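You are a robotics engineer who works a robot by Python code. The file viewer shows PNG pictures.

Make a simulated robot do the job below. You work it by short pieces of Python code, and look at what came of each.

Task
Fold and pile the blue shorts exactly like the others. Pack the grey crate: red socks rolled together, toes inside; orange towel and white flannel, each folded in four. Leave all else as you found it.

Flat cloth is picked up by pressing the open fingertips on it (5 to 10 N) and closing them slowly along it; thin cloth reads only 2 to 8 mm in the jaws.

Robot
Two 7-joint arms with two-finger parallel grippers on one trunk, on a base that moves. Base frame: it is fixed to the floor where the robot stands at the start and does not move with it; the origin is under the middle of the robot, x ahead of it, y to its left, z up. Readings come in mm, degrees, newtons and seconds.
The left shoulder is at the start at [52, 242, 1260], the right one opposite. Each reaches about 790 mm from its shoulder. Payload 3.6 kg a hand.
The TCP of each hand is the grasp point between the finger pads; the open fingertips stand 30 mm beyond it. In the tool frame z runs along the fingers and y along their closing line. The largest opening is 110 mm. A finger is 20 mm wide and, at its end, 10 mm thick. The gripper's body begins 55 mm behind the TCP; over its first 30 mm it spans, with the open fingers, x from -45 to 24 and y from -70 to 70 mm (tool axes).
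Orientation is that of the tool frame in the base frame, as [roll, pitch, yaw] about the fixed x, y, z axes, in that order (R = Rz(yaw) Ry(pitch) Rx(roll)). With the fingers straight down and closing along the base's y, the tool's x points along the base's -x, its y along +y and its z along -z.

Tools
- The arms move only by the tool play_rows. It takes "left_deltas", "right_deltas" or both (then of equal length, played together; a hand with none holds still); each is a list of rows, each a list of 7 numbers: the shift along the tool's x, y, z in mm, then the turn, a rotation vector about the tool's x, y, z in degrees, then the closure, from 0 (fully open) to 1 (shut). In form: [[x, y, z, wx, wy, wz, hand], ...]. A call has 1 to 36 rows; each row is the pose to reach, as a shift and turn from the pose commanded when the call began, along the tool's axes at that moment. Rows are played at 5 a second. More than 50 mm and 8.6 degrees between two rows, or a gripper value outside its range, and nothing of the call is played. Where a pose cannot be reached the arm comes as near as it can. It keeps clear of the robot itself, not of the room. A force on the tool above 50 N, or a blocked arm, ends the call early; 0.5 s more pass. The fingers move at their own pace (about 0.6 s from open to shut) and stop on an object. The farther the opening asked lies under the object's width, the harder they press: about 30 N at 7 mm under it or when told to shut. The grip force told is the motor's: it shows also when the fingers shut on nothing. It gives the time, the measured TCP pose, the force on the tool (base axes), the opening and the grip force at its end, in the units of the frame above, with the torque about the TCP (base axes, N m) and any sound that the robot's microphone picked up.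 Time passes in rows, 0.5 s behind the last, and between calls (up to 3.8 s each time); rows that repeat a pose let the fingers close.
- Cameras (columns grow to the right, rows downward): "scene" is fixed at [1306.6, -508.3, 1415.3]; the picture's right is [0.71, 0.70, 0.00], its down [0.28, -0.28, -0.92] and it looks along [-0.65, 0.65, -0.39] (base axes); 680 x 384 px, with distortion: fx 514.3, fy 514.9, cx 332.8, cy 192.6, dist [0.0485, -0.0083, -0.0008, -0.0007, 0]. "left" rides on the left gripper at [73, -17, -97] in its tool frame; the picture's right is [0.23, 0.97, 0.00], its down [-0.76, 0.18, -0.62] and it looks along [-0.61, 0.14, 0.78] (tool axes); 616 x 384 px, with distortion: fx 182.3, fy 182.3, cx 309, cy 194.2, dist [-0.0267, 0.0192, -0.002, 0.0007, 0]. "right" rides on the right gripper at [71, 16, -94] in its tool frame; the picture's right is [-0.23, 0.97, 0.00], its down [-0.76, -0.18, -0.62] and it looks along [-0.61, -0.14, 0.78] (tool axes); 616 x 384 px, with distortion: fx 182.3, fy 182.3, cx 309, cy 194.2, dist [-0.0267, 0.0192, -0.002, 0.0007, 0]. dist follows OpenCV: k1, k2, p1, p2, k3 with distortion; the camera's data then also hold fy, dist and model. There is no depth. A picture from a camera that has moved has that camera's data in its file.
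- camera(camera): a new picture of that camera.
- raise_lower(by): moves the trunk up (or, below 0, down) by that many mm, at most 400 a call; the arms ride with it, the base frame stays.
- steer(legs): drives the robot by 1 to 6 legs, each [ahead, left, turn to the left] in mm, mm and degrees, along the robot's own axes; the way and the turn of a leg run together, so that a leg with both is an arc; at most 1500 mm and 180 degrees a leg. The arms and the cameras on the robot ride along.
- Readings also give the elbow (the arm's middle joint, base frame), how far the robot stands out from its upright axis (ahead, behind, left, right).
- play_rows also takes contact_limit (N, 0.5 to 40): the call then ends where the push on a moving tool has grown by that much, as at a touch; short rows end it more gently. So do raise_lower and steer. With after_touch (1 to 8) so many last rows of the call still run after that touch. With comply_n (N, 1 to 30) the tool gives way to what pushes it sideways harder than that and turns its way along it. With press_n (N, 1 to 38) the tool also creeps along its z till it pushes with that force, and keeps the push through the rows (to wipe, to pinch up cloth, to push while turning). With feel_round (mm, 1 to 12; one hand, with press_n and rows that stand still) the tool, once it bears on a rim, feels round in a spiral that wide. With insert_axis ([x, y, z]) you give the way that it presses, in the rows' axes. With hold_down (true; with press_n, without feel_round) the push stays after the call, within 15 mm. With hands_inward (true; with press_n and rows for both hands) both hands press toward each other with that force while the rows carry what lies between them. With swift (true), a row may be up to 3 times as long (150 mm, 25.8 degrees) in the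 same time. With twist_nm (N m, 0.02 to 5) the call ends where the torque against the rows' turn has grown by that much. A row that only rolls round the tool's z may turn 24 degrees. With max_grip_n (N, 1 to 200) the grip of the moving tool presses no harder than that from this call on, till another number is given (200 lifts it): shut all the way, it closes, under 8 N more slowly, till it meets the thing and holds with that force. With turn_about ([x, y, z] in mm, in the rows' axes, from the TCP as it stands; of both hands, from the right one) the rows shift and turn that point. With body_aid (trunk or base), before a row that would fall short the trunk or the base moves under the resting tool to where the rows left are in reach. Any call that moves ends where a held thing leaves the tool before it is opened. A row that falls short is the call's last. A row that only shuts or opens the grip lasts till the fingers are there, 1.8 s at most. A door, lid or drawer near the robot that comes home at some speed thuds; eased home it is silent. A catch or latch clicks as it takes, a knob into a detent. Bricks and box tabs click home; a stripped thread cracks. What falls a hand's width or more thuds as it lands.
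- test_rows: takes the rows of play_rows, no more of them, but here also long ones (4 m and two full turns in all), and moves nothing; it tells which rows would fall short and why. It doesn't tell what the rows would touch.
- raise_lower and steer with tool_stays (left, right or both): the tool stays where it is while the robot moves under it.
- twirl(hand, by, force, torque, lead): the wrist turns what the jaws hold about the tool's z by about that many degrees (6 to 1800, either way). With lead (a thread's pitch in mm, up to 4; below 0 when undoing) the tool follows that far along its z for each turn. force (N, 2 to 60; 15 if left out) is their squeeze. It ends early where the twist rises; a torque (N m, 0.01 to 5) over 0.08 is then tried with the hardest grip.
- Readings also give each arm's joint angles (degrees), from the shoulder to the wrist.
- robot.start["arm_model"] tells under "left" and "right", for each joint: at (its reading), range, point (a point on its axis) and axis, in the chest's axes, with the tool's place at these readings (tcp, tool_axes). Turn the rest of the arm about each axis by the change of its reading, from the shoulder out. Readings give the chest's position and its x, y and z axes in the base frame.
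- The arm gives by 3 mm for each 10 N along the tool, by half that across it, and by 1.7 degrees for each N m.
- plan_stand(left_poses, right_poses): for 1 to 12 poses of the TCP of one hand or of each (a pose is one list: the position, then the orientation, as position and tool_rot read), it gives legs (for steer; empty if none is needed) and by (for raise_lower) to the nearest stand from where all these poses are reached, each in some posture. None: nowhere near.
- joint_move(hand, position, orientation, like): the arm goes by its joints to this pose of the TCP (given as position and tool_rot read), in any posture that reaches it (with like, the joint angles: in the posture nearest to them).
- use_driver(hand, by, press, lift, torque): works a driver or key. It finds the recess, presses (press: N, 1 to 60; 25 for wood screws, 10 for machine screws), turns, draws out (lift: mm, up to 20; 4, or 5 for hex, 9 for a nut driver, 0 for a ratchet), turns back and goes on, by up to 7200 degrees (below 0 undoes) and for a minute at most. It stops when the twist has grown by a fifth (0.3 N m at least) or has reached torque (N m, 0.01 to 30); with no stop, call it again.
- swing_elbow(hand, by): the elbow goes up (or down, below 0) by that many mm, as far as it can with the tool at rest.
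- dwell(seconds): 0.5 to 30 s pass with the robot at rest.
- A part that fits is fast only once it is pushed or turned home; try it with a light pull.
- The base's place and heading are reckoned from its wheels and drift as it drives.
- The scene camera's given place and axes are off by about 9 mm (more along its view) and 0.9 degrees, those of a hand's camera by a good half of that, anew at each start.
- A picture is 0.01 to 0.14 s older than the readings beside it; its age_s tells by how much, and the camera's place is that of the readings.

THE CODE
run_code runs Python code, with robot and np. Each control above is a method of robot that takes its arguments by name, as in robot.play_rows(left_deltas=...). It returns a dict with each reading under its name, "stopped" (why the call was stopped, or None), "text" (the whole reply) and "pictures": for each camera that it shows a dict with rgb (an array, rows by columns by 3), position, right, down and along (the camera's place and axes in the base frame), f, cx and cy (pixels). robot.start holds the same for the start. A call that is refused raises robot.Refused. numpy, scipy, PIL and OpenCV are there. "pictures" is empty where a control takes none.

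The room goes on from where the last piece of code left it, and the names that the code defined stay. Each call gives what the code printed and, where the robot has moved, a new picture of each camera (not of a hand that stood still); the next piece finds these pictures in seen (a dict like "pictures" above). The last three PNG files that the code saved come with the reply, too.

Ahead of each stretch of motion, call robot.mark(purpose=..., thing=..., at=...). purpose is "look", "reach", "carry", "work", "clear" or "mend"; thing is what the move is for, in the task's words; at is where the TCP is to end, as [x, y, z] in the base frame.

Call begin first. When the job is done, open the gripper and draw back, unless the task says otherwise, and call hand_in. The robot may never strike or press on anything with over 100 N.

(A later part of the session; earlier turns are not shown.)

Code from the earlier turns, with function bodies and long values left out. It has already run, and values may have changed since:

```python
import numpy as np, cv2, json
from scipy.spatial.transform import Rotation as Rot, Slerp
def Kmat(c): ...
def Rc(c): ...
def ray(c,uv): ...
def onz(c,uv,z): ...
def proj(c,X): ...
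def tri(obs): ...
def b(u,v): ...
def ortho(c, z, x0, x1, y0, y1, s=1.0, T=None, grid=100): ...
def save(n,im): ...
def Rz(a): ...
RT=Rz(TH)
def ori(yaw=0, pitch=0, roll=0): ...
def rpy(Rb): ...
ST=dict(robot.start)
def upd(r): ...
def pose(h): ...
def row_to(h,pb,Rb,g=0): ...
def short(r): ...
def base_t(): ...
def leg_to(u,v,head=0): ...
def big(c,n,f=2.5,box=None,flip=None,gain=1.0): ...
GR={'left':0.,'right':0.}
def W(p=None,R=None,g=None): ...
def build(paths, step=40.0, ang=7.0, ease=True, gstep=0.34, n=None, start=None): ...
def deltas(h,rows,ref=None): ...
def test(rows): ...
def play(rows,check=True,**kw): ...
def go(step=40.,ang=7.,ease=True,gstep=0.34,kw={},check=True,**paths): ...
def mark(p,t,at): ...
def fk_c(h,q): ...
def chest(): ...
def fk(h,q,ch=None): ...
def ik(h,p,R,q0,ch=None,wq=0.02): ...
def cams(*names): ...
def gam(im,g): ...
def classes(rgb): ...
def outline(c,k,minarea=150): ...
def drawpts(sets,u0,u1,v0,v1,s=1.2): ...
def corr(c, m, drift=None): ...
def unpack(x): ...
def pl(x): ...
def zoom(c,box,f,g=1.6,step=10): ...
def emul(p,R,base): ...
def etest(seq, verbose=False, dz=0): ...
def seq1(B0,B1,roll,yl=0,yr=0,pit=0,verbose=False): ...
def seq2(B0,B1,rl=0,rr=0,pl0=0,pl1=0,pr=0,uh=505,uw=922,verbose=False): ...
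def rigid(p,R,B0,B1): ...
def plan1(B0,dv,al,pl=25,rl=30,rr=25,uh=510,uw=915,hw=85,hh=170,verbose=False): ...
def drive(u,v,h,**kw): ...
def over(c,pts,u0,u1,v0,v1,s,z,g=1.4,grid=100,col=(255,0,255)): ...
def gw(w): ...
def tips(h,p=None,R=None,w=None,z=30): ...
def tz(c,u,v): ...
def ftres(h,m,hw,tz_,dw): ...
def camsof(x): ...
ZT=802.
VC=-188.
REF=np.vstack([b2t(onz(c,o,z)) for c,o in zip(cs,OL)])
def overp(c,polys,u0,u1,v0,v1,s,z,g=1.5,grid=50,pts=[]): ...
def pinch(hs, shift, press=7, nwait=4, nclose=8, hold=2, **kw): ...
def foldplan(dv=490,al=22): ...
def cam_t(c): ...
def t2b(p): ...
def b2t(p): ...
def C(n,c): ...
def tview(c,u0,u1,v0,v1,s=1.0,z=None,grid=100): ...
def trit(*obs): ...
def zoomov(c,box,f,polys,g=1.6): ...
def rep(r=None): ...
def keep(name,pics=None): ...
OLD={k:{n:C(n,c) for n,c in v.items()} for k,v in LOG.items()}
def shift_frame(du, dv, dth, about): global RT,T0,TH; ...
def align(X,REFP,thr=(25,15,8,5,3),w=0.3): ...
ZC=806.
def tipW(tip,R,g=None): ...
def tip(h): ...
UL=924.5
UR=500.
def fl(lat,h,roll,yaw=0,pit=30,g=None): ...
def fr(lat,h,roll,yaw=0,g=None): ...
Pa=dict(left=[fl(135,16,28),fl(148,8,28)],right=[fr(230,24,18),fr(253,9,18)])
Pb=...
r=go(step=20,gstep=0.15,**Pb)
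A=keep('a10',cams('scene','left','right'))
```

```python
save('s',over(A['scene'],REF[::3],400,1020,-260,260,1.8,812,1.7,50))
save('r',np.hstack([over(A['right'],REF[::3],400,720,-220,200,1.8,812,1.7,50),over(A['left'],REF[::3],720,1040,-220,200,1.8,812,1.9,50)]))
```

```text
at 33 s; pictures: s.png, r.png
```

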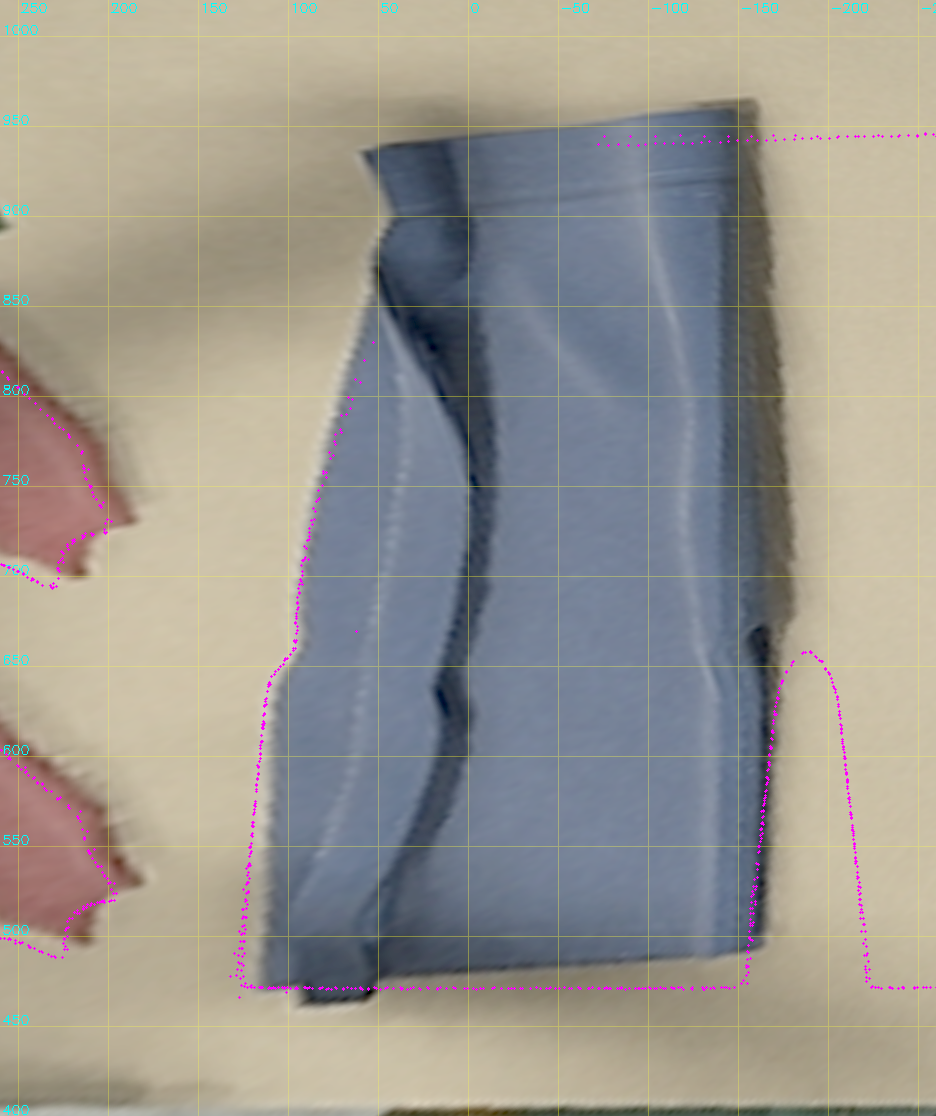

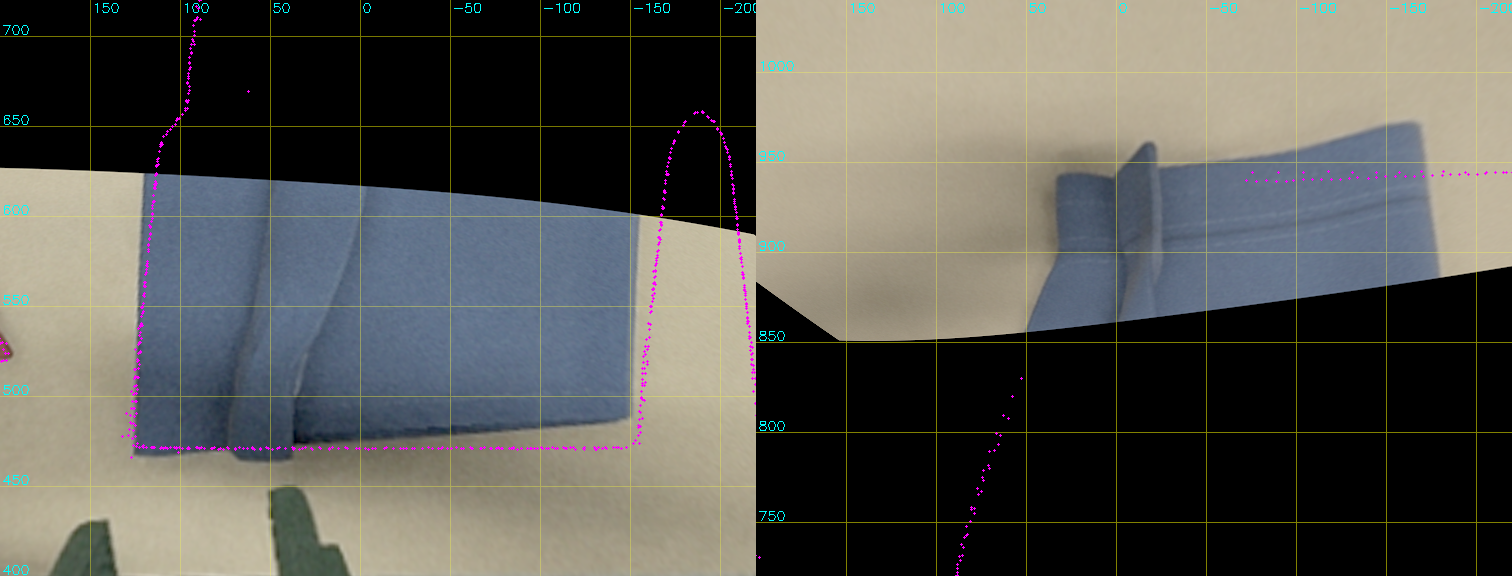

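```python
RS=ori(-86,-15); RH=ori(-180+3.7)
Pa=dict(left=[tipW([800,-15,905],ori(-50,5,-6),0.3),tipW([705,-45,850],RS,gw(100)),tipW([700,-42,819],RS)],
        right=[W([500,20,935],ori(-174),0.3),W([509,-45,875],RH,gw(100)),W([509,-45,845],RH)])
Ps=dict(left=[tipW([698,-10,816.5],RS),tipW([695,40,819],RS),tipW([691,100,826],RS),tipW([690,125,860],RS)],right=[W()]*4)
print(test(build({h:Pa[h]+Ps[h] for h in Pa},step=30)))
mark('mend','blue shorts',Pa['left'][-1][0])
r=go(step=30,ang=8,**Pa); rep(r)
def press(hs,n=4,N=4,**kw):
    return play({h:[(pose(h)[0],pose(h)[1],GR[h])]*N for h in hs},check=False,press_n=n,**kw)
r=press(['right'],4,4,hold_down=True); rep(r)
```

```text
every row is in reach
stopped: None t 36.4 []
left [700.7 -49.5 847.9] z [-0.02  0.26 -0.97] y [ 1.    0.07 -0.  ] F [ 0.2  0.1 -0.2] w 99.7 gf 0.1 J [56, 16, -68, 68, 95, -124, 43]
right [508.5 -45.  844.3] z [-0.01  0.   -1.  ] y [ 0.06 -1.   -0.  ] F [ 0.  -0.1  0.1] w 99.4 gf 0.1 J [71, 6, -107, 96, -142, 88, 28]
base [242.4 142.9 -39.4] chest [ 265.  122. 1262.]
stopped: None t 37.4 []
left [700.6 -49.4 848. ] z [-0.02  0.25 -0.97] y [ 1.    0.07 -0.  ] F [0.  0.1 0. ] w 99.7 gf 0.0 J [56, 16, -68, 68, 95, -124, 43]
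right [508.5 -44.6 840. ] z [-0.  0. -1.] y [ 0.06 -1.   -0.01] F [-0.1  0.   1.2] w 99.4 gf 0.0 J [71, 6, -107, 95, -142, 88, 28]
base [242.4 142.9 -39.4] chest [ 265.  122. 1262.]
at 37 s; pictures: scene, right, left
```

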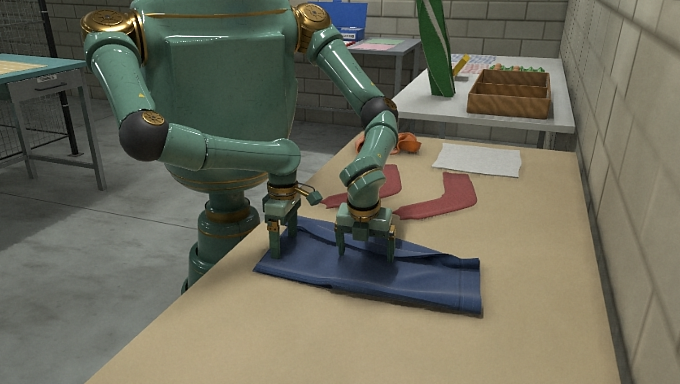

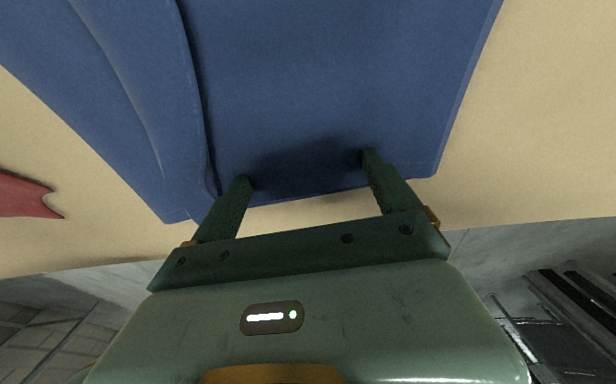

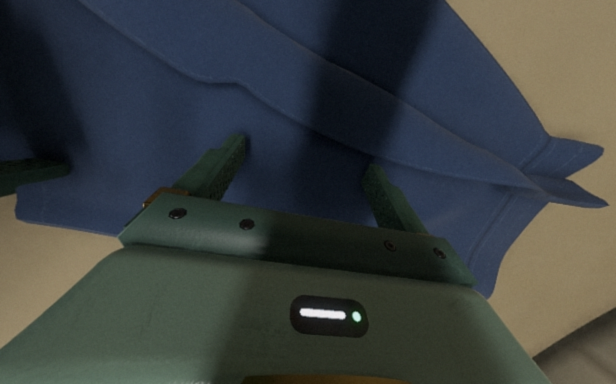

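```python
mark('mend','blue shorts',Ps['left'][-1][0])
r=go(step=18,left=[tipW([699,-25,816],RS)]+Ps['left'][1:]); rep(r)
```

```text
stopped: None t 40.1 []
left [690.3 117.4 889.8] z [-0.02  0.26 -0.97] y [1.   0.07 0.  ] F [-0.1 -0.  -0.1] w 99.7 gf 0.0 J [50, 48, -69, 110, 106, -126, 55]
right [508.5 -44.6 838.9] z [-0.  0. -1.] y [ 0.06 -1.   -0.01] F [-0.6 -0.1  3.8] w 99.4 gf 0.1 J [71, 6, -107, 95, -142, 88, 28]
base [242.4 142.9 -39.4] chest [ 264.  123. 1262.]
at 40 s; pictures: scene, left
```

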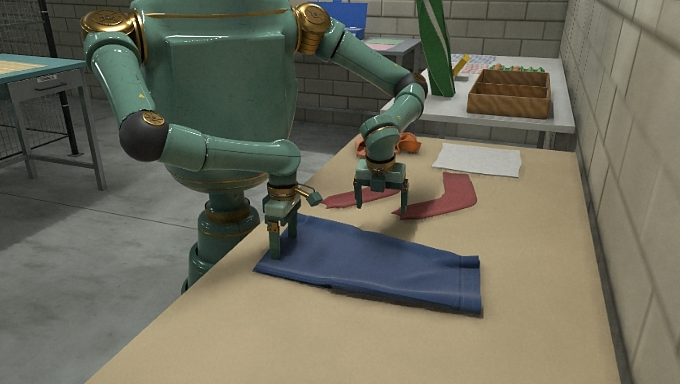

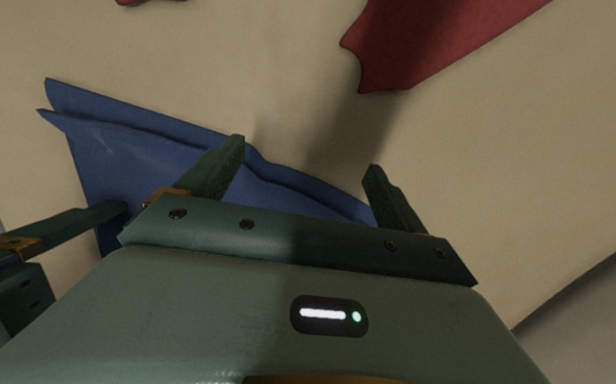

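```python
A=keep('a11',cams('scene','left','right'))
save('s',zoom(A['scene'],(230,190,500,340),5.5,1.7,20))
save('r',np.hstack([over(A['right'],REF[::3],400,720,-220,200,1.8,812,1.7,50),over(A['left'],REF[::3],400,720,-220,200,1.8,812,1.9,50)]))
save('z',zoom(A['left'],(20,60,400,260),4,2.1,20))
```

```text
at 40 s; pictures: s.png, r.png, z.png
```

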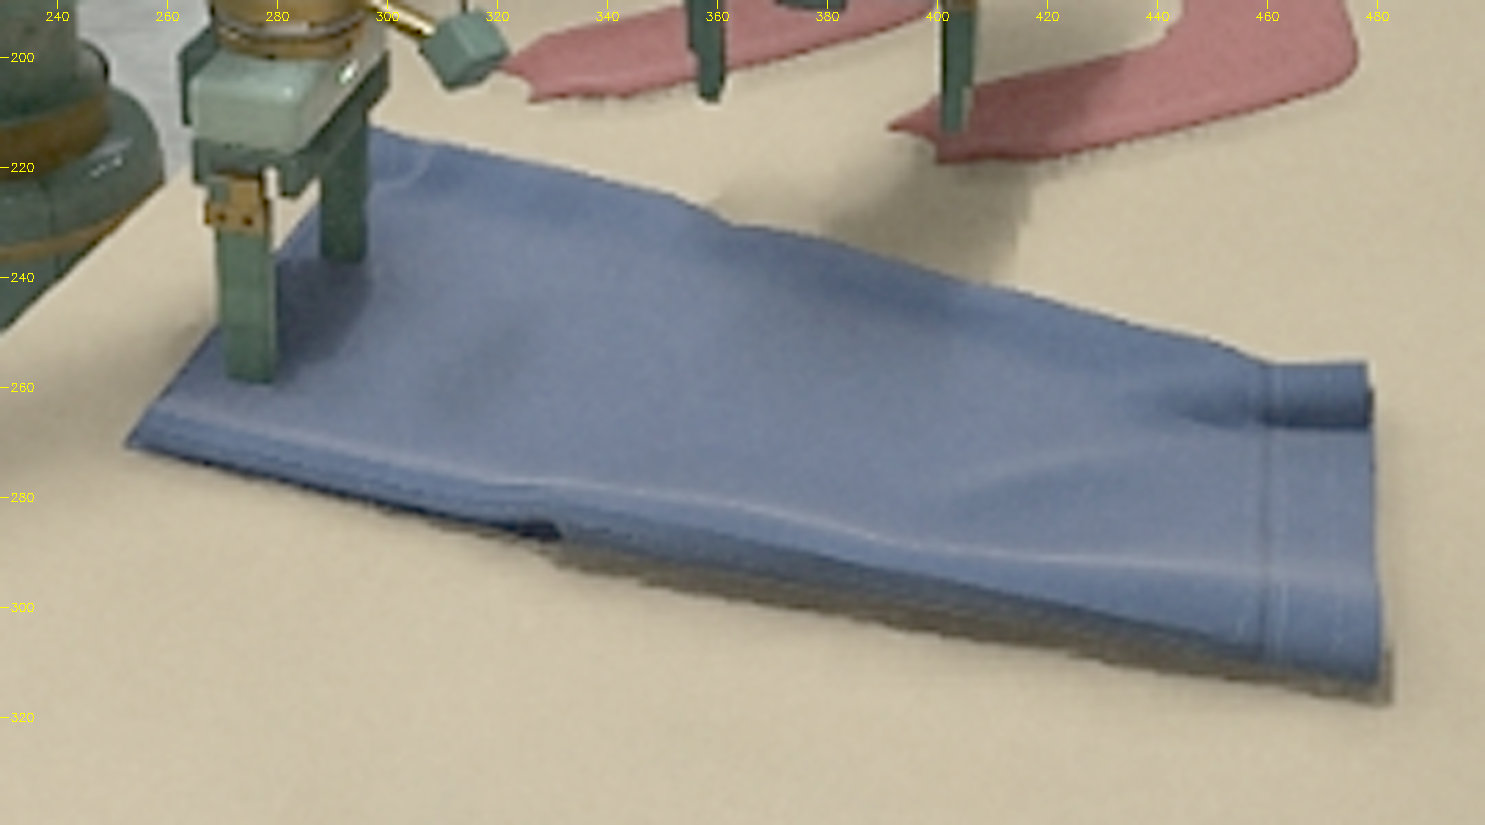

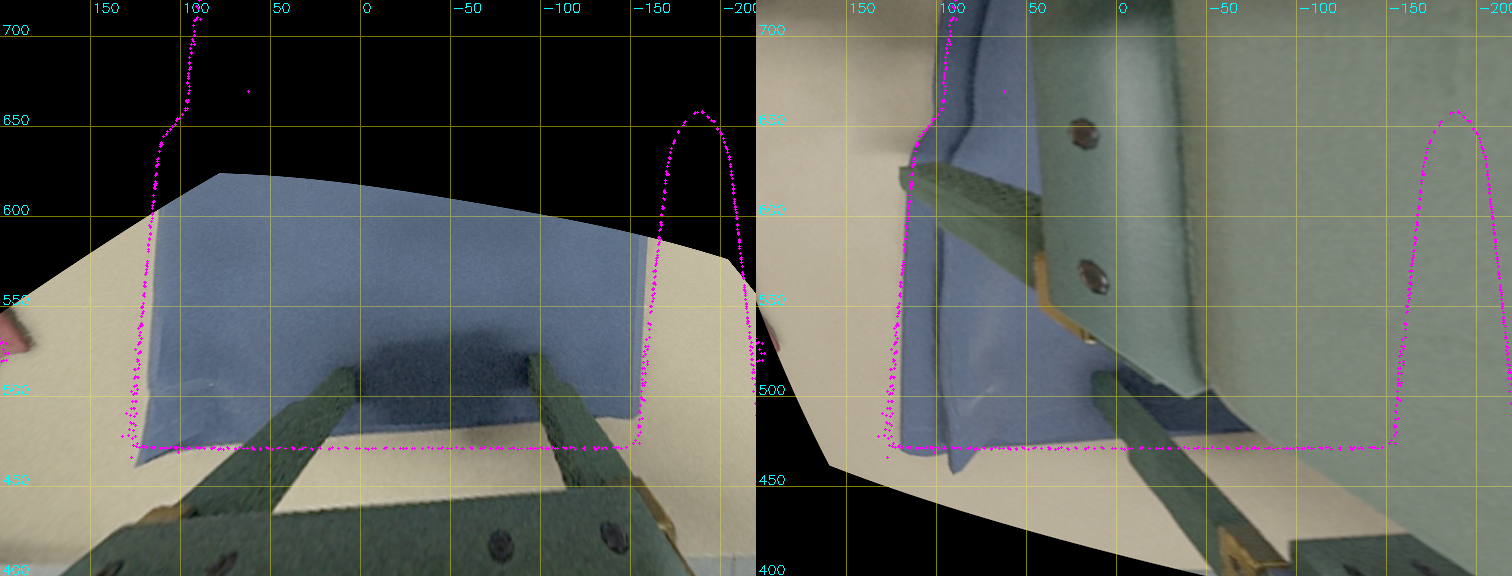

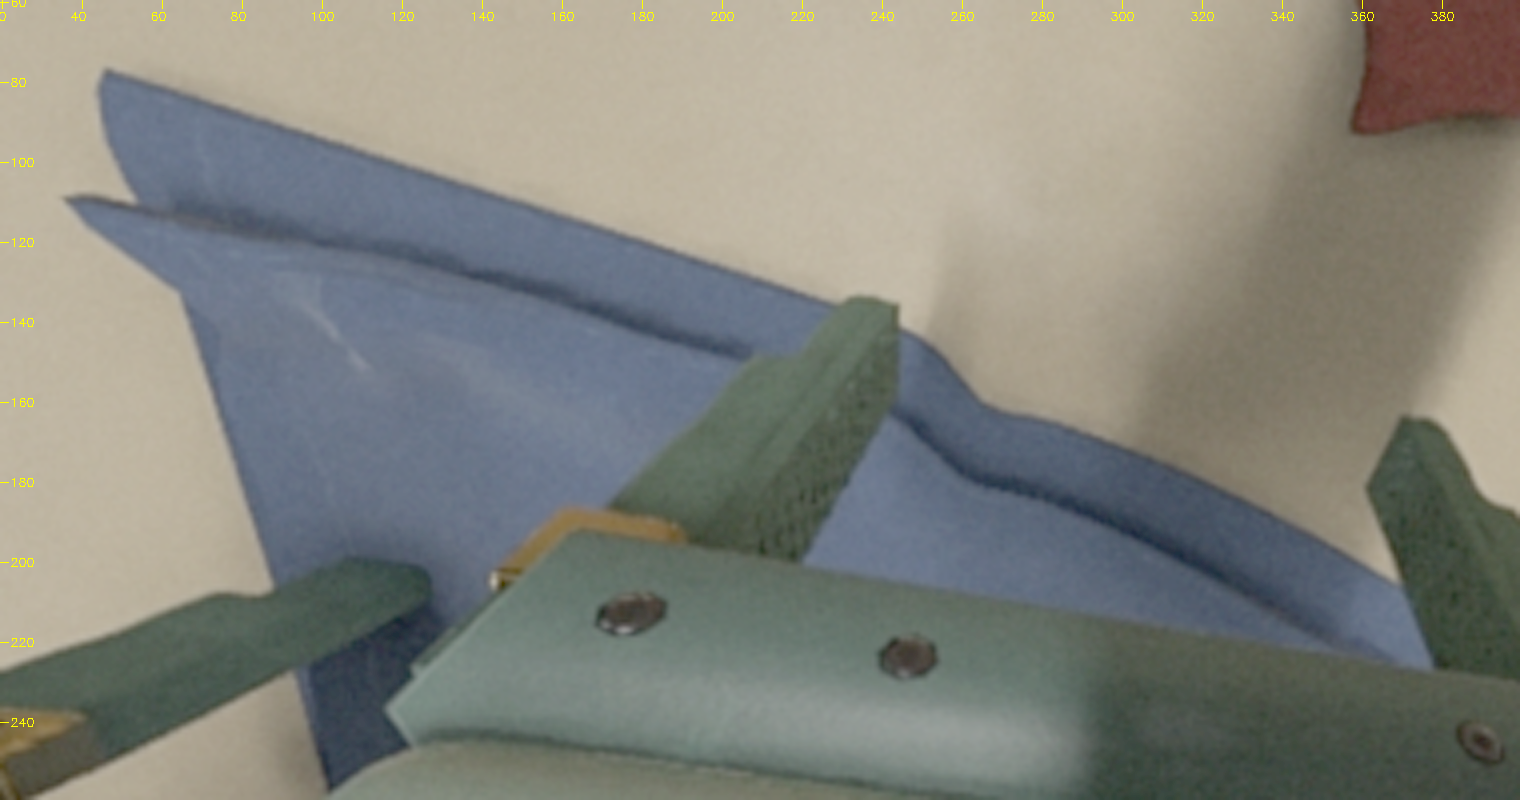

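```python
p,R=pose('right')
rows=build(dict(right=[W(p+[-90,0,0],ori(-180))]),step=14)
print(test(rows))
mark('work','blue shorts',p+[-90,0,0])
r=play(rows,press_n=4); rep(r)
A=keep('a12',cams('scene','left','right'))
save('s',over(A['scene'],[],330,950,-260,260,1.8,812,1.7,50))
```

```text
every row is in reach
stopped: None t 42.2 []
left [690.4 116.9 889.2] z [-0.02  0.26 -0.97] y [1.   0.07 0.  ] F [ 0.   0.1 -0.3] w 99.7 gf 0.1 J [50, 48, -69, 110, 106, -126, 55]
right [419.1 -45.2 838.2] z [ 0.  0. -1.] y [ 0. -1. -0.] F [ 2.4 -0.   4. ] w 99.4 gf 0.1 J [69, 16, -112, 114, -153, 91, 42]
base [242.4 142.9 -39.4] chest [ 265.  123. 1262.]
at 42 s; pictures: scene, right, s.png
```

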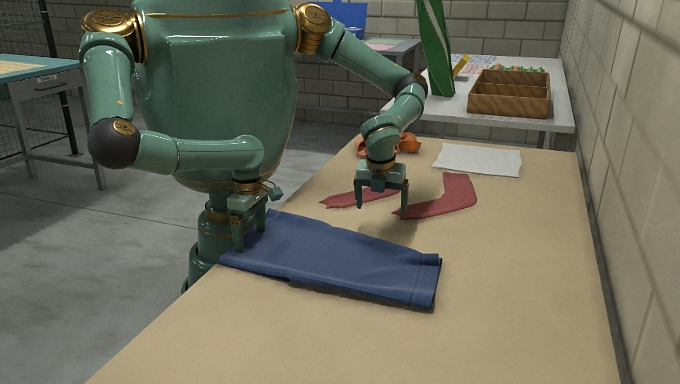

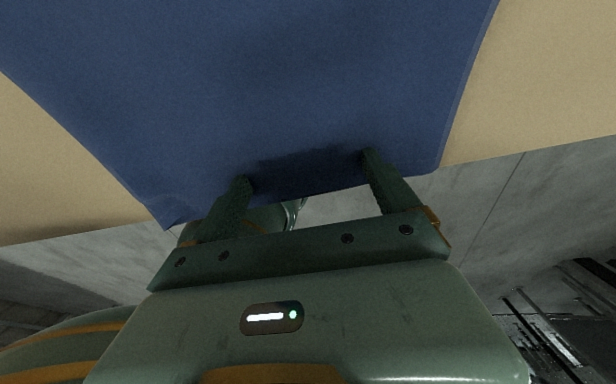

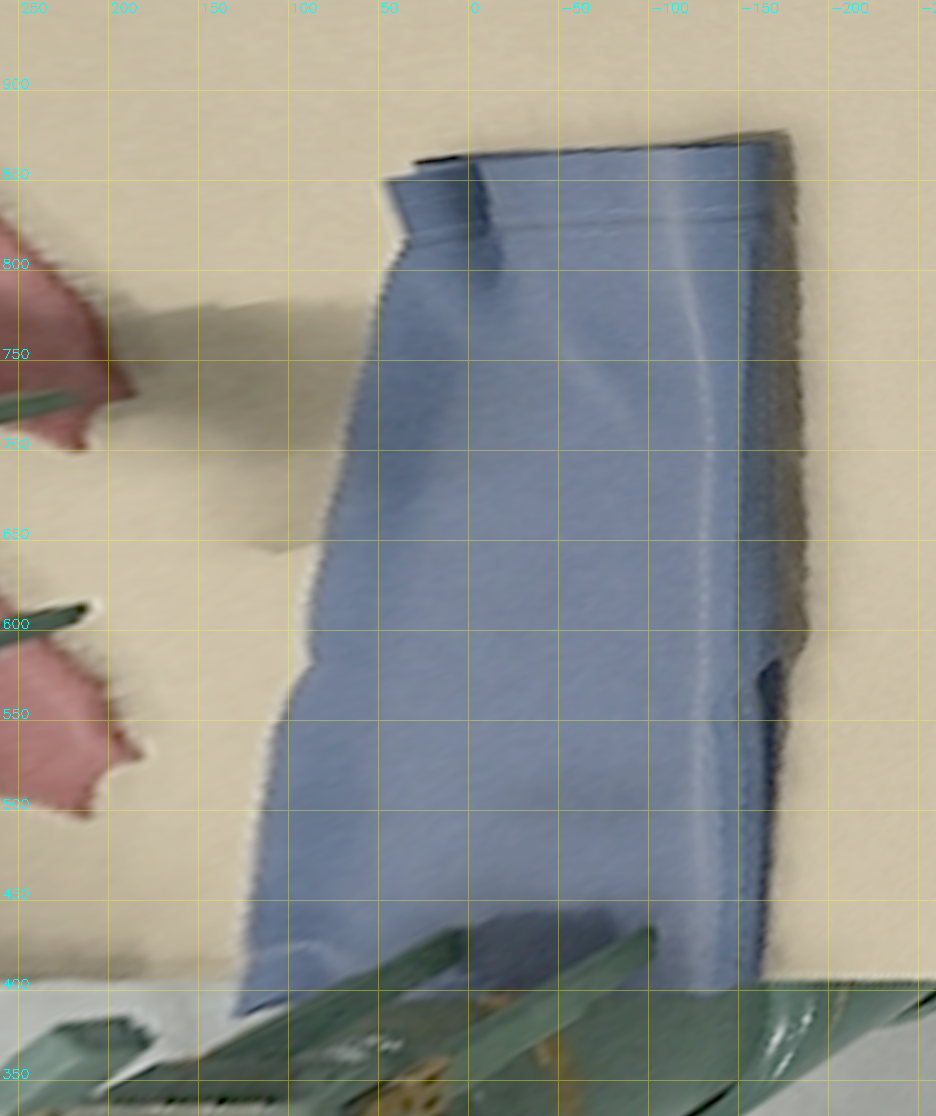

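```python
def oL(tilt,pit,yaw=0): return Rz(np.radians(yaw))@Rot.from_euler('y',-pit,degrees=True).as_matrix()@ori(-90,tilt)
def oR(tilt,pit,yaw=0): return Rz(np.radians(yaw))@Rot.from_euler('y',-pit,degrees=True).as_matrix()@ori(90,tilt)
print(oL(10,20)[:,2],oL(10,20)[:,0],oR(10,20)[:,2],oR(10,20)[:,0])
B=base_t()
for ub,tl,uh,ph,ub2 in ((248,12,640,25,170),(248,12,600,15,200),(240,15,660,30,150)):
    B2=(ub,-75,0); B3=(ub2,-820,0)
    def two(u,z,pit,vl,vr): return dict(left=([u,vl,z],oL(tl,pit)),right=([u,vr,z],oR(tl,pit)))
    sq=[(B,dict(left=([690,117,900],RS),right=([450,-60,920],ori(-200)))),(B2,dict(left=([750,50,900],oL(0,0)),right=([700,-150,900],ori(-240)))),
        (B2,two(832,840,0,0,-152)),(B2,two(750,1050,10,0,-152)),(B2,two(uh,1300,ph,0,-152)),
        (B3,two(uh-ub+ub2,1270,ph,-745,-897)),(B3,two(745,1075,ph,-745,-897)),(B3,two(620,930,ph,-745,-897)),(B3,two(515,858,ph,-745,-897))]
    print(ub,tl,uh,ph,ub2,etest(sq))
R3=OLD['a3']['right']; save('z',zoom(R3,(200,0,420,240),5,2.2,20))
```

```text
[ 0.33682409 -0.17364818 -0.92541658] [ 0.05939117  0.98480775 -0.16317591] [ 0.33682409  0.17364818 -0.92541658] [ 0.05939117 -0.98480775 -0.16317591]
248 12 640 25 170 right rows 9: joint 5, 7 at its end (1 is at the shoulder) 77.0 mm and 1.0
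248 12 600 15 200 right rows 9: joint 5, 7 at its end (1 is at the shoulder) 23.0 mm and 0.0
240 15 660 30 150 right rows 9: joint 5, 7 at its end (1 is at the shoulder) 105.0 mm and 0.0
at 42 s; pictures: scene, z.png
```

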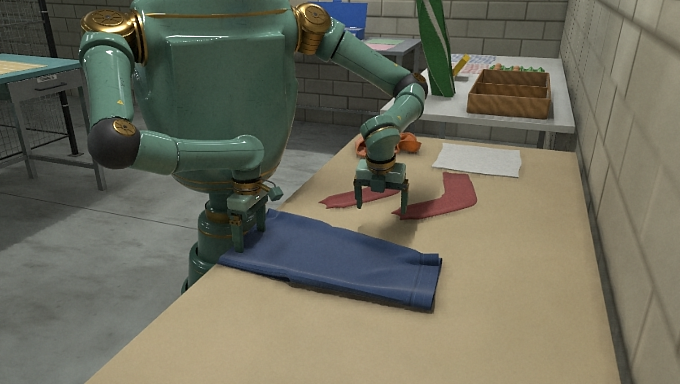

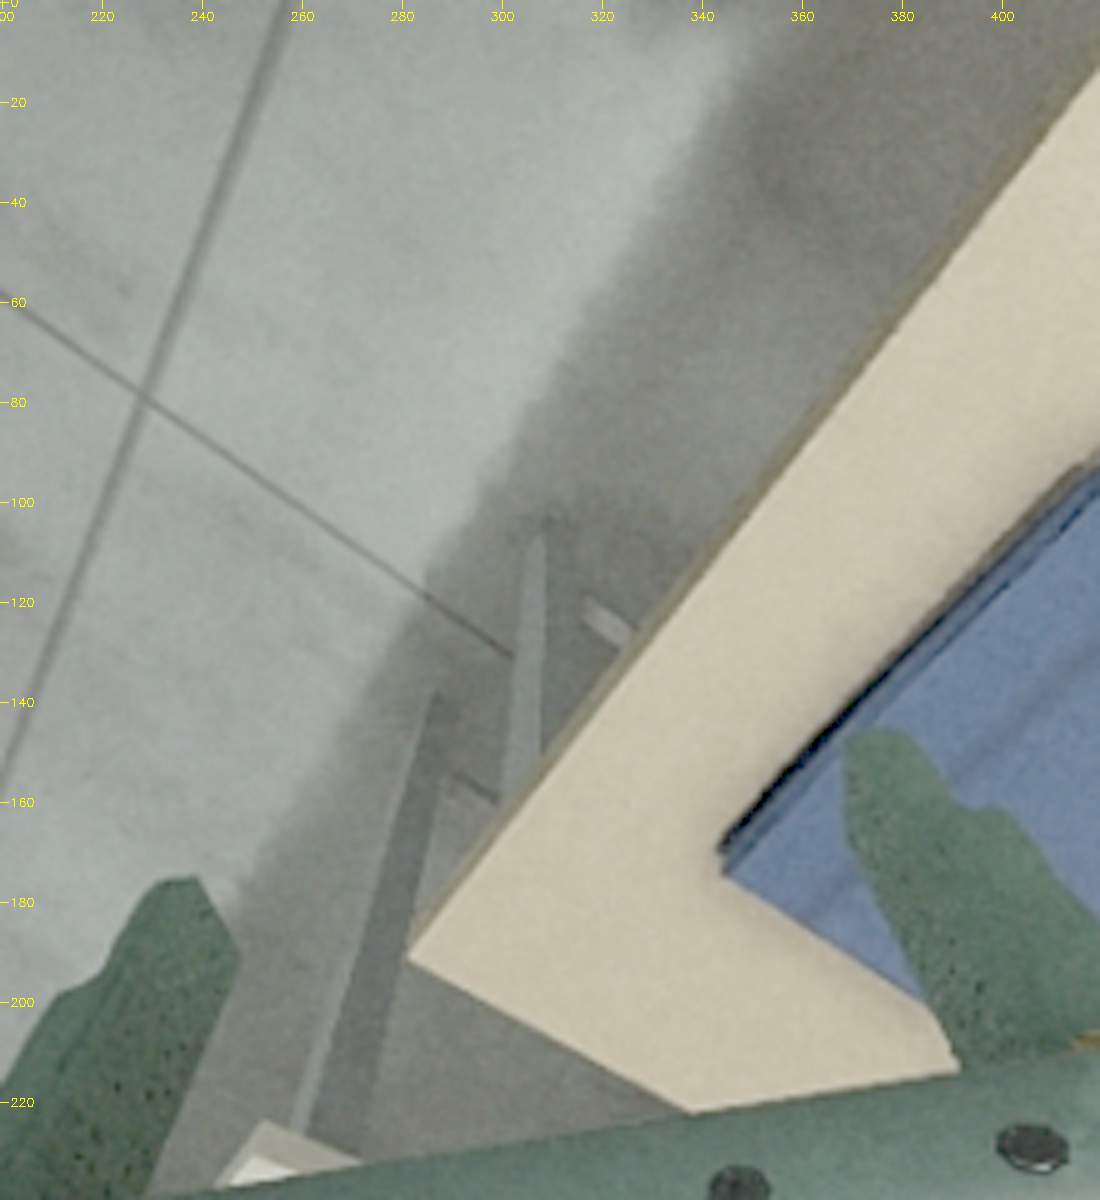

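```python
print('leg feet',onz(R3,[(308,105),(287,138)],0).round(0),'corner',onz(R3,[(281,191)],ZT).round(0))
mark('clear','blue shorts',[470,-70,960])
r=go(step=36,right=[W([425,-47,875]),W([480,-90,965],ori(-180),gw(44))],left=[W([690,110,910]),W([700,40,935],ori(-110,0),gw(44))]); rep(r)
mark('reach','blue shorts',[560,-105,965])
r=drive(246,-75,0); rep(r)
```

```text
leg feet [[  434. -1012.     0.]
 [  437. -1249.     0.]] corner [  395. -1048.   802.]
stopped: None t 44.0 []
left [699.5  39.8 935.7] z [ 0. -0. -1.] y [ 0.94 -0.34  0.  ] F [0.  0.1 0. ] w 43.7 gf 0.0 J [50, 43, -58, 110, 102, -122, 27]
right [479.3 -89.3 964.2] z [ 0. -0. -1.] y [ 0. -1.  0.] F [0.4 0.2 0.1] w 44.5 gf 0.0 J [85, 18, -100, 116, -135, 99, 30]
base [242.4 142.9 -39.4] chest [ 265.  122. 1262.]
leg [  78.4 -208.    39.4]
stopped: None t 46.5 []
left [664.6 144.6 935.3] z [ 0. -0. -1.] y [0.94 0.34 0.  ] F [-0.  -0.1 -0.1] w 43.7 gf 0.0 J [50, 43, -58, 110, 102, -122, 27]
right [576.4 -95.7 963.5] z [ 0. -0. -1.] y [ 0.64 -0.77  0.  ] F [0.5 0.1 0.1] w 44.5 gf 0.2 J [85, 18, -101, 116, -135, 99, 30]
base [244.5 -67.7  -0.1] chest [ 276.  -69. 1262.]
at 47 s; pictures: scene, right, left
```

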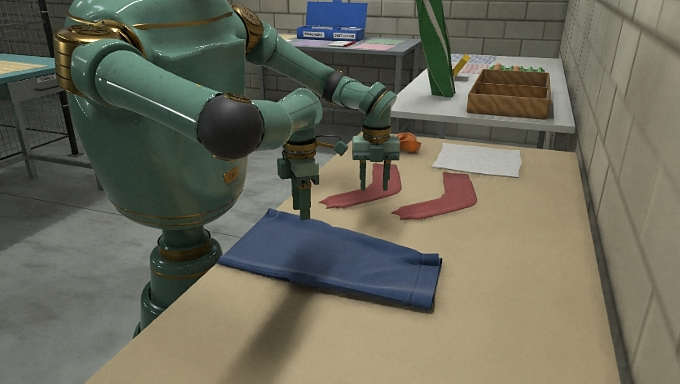

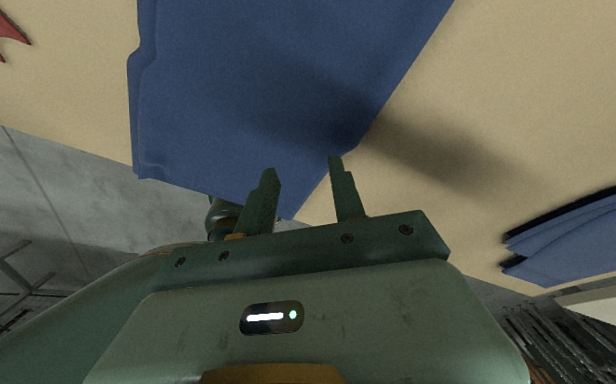

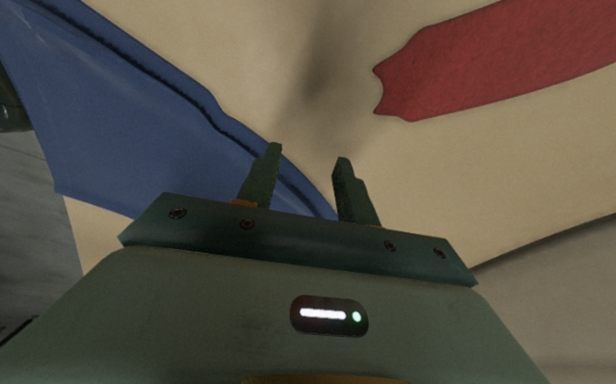

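```python
A=keep('a13'); X=onz(A['left'],outline(A['left'],'red'),805.6); print(align(X,REF))
qn=np.array(ST['right_joint angles']); tp=np.array([770,-200,930.]); tR=oR(10,0)
q,e=ik('right',tp,tR,np.array([60,25,-80,70,94,-98,10.])); print(q.round(0),e,fk('right',q)[2][3].round())
for f in np.linspace(0,1,11):
    p,R,pts=fk('right',qn+(q-qn)*f); print(round(f,1),p.round(),R[:,2].round(2),'wrist',pts[5].round())
```

```text
(array([2.1145398 , 3.34580602, 0.02591013]), array([777.97249747, 268.4804452 ]), np.int64(315), 315)
[ 67.  27. -71.  79. 102. -99. -12.] 0.0046232853722079125 [ 556. -428. 1130.]
0.0 [575. -96. 964.] [ 0. -0. -1.] wrist [ 575.  -96. 1154.]
0.1 [545. -46. 979.] [-0.27  0.27 -0.92] wrist [ 596.  -98. 1154.]
0.2 [ 538.    7. 1022.] [-0.42  0.58 -0.7 ] wrist [ 619. -103. 1154.]
0.3 [ 572.   50. 1080.] [-0.36  0.85 -0.39] wrist [ 641. -111. 1154.]
0.4 [ 643.   67. 1128.] [-0.1   0.99 -0.13] wrist [ 662. -121. 1152.]
0.5 [ 735.   49. 1146.] [ 0.27  0.96 -0.02] wrist [ 683. -134. 1149.]
0.6 [ 818.    1. 1124.] [ 0.6   0.79 -0.11] wrist [ 704. -149. 1145.]
0.7 [ 865.  -62. 1070.] [ 0.75  0.55 -0.37] wrist [ 723. -167. 1140.]
0.8 [ 865. -122. 1006.] [ 0.66  0.34 -0.67] wrist [ 740. -187. 1134.]
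0.9 [ 827. -169.  954.] [ 0.37  0.21 -0.9 ] wrist [ 756. -209. 1126.]
1.0 [ 770. -200.  930.] [-0.    0.17 -0.98] wrist [ 770. -233. 1117.]
at 47 s; pictures: none, as the robot has not moved
```

```python
shift_frame(1.5,2.5,0,[700,100])
Lp=fk('left',ST['left_joint angles']); Lpts=np.vstack([np.linspace(Lp[2][3],Lp[2][5],8),np.linspace(Lp[2][5],Lp[0],6)])
for tp,yaw in (([720,-400,960],60),([680,-450,970],50),([740,-350,950],70)):
    tp=np.array(tp,float); q,e=ik('right',tp,ori(yaw),np.array([60,40,-80,80,94,-98,20.])); d=[]
    for f in np.linspace(0,1,21):
        p,R,pts=fk('right',qn+(q-qn)*f); d.append(min(np.linalg.norm(Lpts-x,axis=1).min() for x in (p+30*R[:,2],p-70*R[:,2]+60*R[:,1],p-70*R[:,2]-60*R[:,1],p-95*R[:,2]+90*R[:,0])))
    print(tp,q.round(),round(e,2),np.round(d))
```

```text
[ 720. -400.  960.] [  68.   56.  -73.   96.  107. -104.   10.] 0.0 [184. 180. 176. 174. 175. 173. 145. 120. 116. 143. 192. 250. 309. 345. 377. 407. 433. 456. 478. 497. 517.]
[ 680. -450.  970.] [  66.   68.  -72.  103.  109. -101.   15.] 0.0 [184. 183. 184. 185. 189. 187. 161. 141. 141. 168. 216. 274. 334. 375. 409. 441. 470. 495. 518. 539. 559.]
[ 740. -350.  950.] [  69.   48.  -74.   92.  106. -105.    5.] 0.0 [184. 177. 171. 166. 164. 167. 137. 107.  96. 119. 166. 222. 280. 315. 345. 373. 397. 419. 439. 458. 477.]
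at 47 s; pictures: none, as the robot has not moved
```

```python
def jmove(h,p,R,like=None):
    kw=dict(hand=h,position=[float(x) for x in t2b(p)],orientation=[float(x) for x in rpy(RT@R)])
    if like is not None: kw['like']=[float(x) for x in like]
    r=robot.joint_move(**kw); upd(r); return r
mark('reach','blue shorts',[720,-400,960])
r=jmove('right',[720,-400,960],ori(60),[68,56,-73,96,107,-104,10]); rep(r)
mark('reach','blue shorts',[828,-155,885])
r=go(step=36,left=[W([780,60,915],oL(6,0)),W([822,5,885],oL(12,0,1.5))],right=[W([795,-240,920],oR(6,0,-10)),W([828,-155,885],oR(12,0,1.5))]); rep(r)
```

```text
stopped: None t 52.0 []
left [665.8 147.4 935.4] z [ 0. -0. -1.] y [0.94 0.34 0.  ] F [-0.2 -0.2  0.1] w 43.7 gf 0.1 J [50, 43, -58, 110, 102, -122, 27]
right [ 720.2 -400.2  959.4] z [ 0.  0. -1.] y [-0.87  0.5  -0.  ] F [0.2 0.5 0.1] w 44.5 gf 0.1 J [68, 57, -73, 96, 107, -103, 10]
base [245.8 -65.1  -0.2] chest [ 278.  -66. 1260.]
stopped: None t 54.4 []
left [821.7   5.  885.4] z [ 0.   -0.2  -0.98] y [ 1.    0.02 -0.  ] F [-0.2 -0.1  0. ] w 43.7 gf 0.1 J [61, 5, -53, 48, 84, -99, -27]
right [ 827.  -155.1  883.4] z [-0.01  0.21 -0.98] y [-1.   -0.02  0.  ] F [ 0.3 -0.1 -0.2] w 44.5 gf 0.0 J [68, 9, -69, 46, 97, -91, -32]
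base [245.8 -65.1  -0.2] chest [ 278.  -66. 1260.]
at 54 s; pictures: scene, right, left
```

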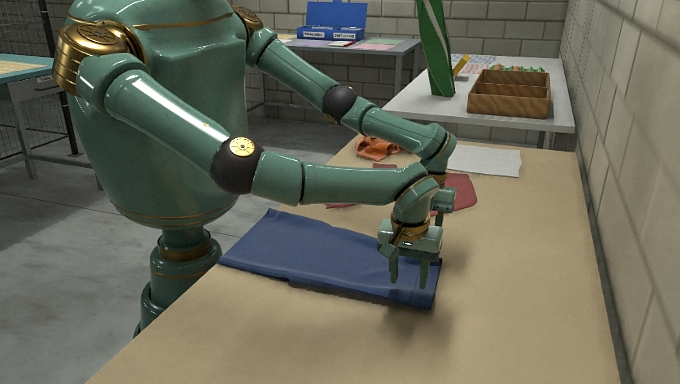

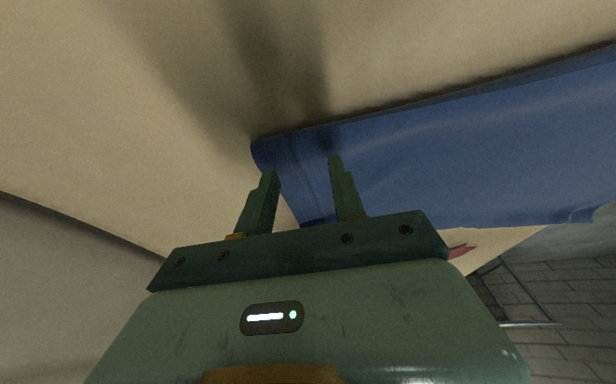

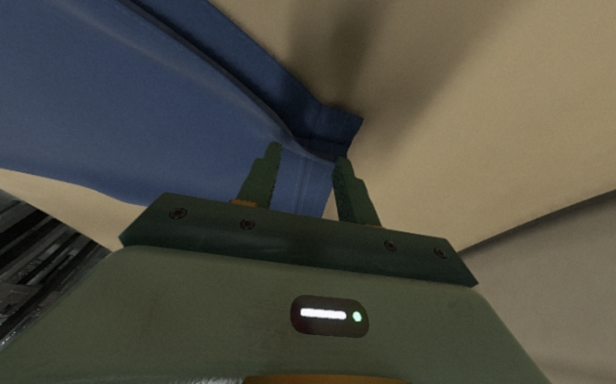

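```python
A=keep('a14')
save('z',np.hstack([zoom(A['left'],(230,70,390,230),4.7,2.4,20),zoom(A['right'],(220,90,380,250),4.7,1.9,20)]))
save('l',np.hstack([overp(A['left'],[],740,900,-100,60,4.6,808,2.3,20),overp(A['right'],[],740,900,-220,-60,4.6,815,1.9,20)]))
```

```text
at 54 s; pictures: z.png, l.png
```

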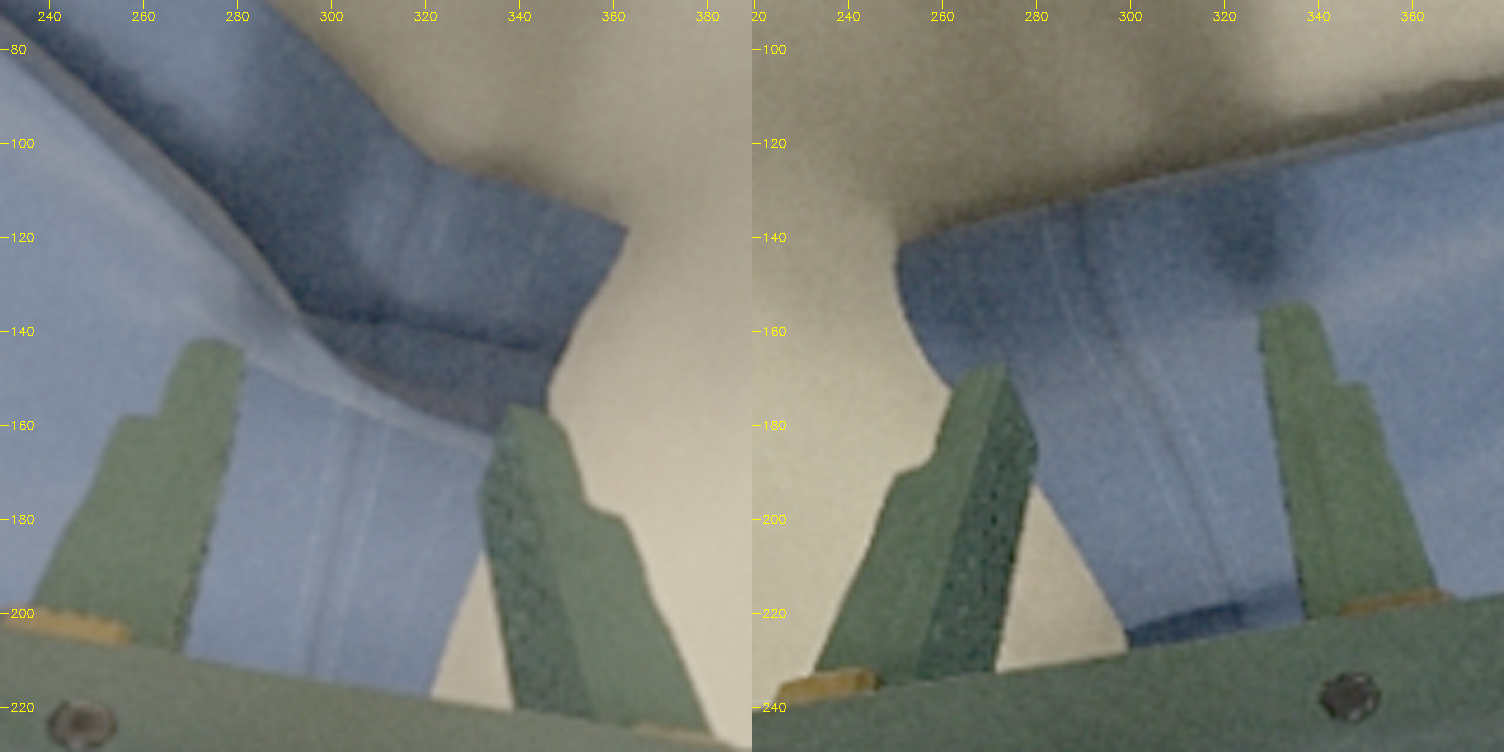

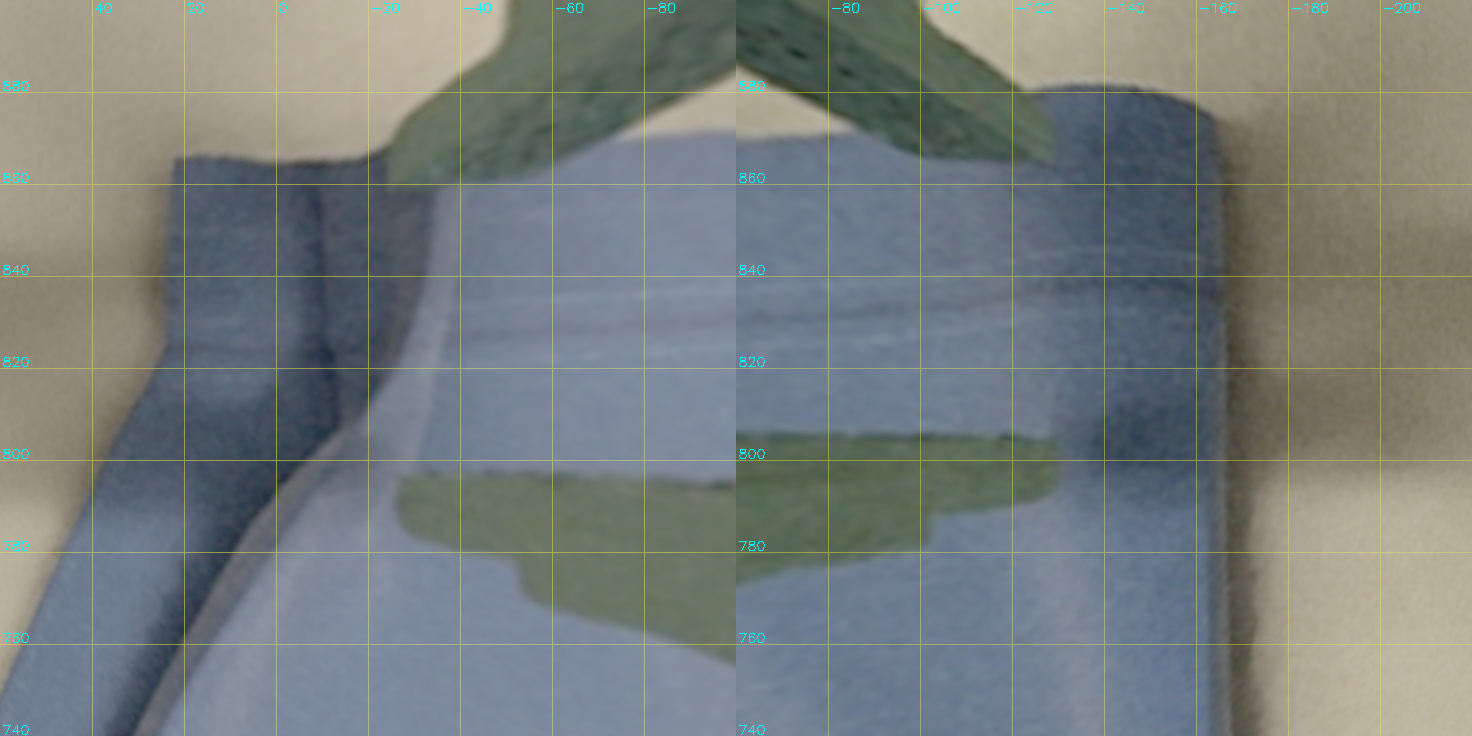

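```python
RL=oL(9,0,1.5); RRr=oR(9,0,1.5)
Pa=dict(left=[tipW([828,-30,850],RL),tipW([831,-36,826],RL),tipW([832,-18,819],RL),tipW([832,-4,816],RL)],
        right=[tipW([833,-150,850],RRr),tipW([837,-149,835],RRr),tipW([839,-148,825],RRr),tipW([839,-148,817],RRr)])
mark('reach','blue shorts',Pa['right'][-1][0])
r=go(step=14,**Pa); rep(r)
A=keep('a15',cams('left','right'))
save('z',np.hstack([zoom(A['left'],(230,70,390,230),4.7,2.4,20),zoom(A['right'],(220,90,380,250),4.7,1.9,20)]))
```

```text
stopped: None t 56.7 []
left [832.2   0.3 844.9] z [ 0.01 -0.16 -0.99] y [1.   0.03 0.  ] F [-0.2 -0.2  0. ] w 43.7 gf 0.1 J [64, -4, -55, 26, 78, -87, -40]
right [ 840.  -153.2  846.7] z [-0.01  0.16 -0.99] y [-1.   -0.03  0.01] F [ 0.1 -0.2 -0.1] w 43.6 gf 0.0 J [70, -4, -68, 17, 93, -83, -49]
base [245.8 -65.1  -0.2] chest [ 278.  -66. 1262.]
at 57 s; pictures: scene, right, left, z.png
```

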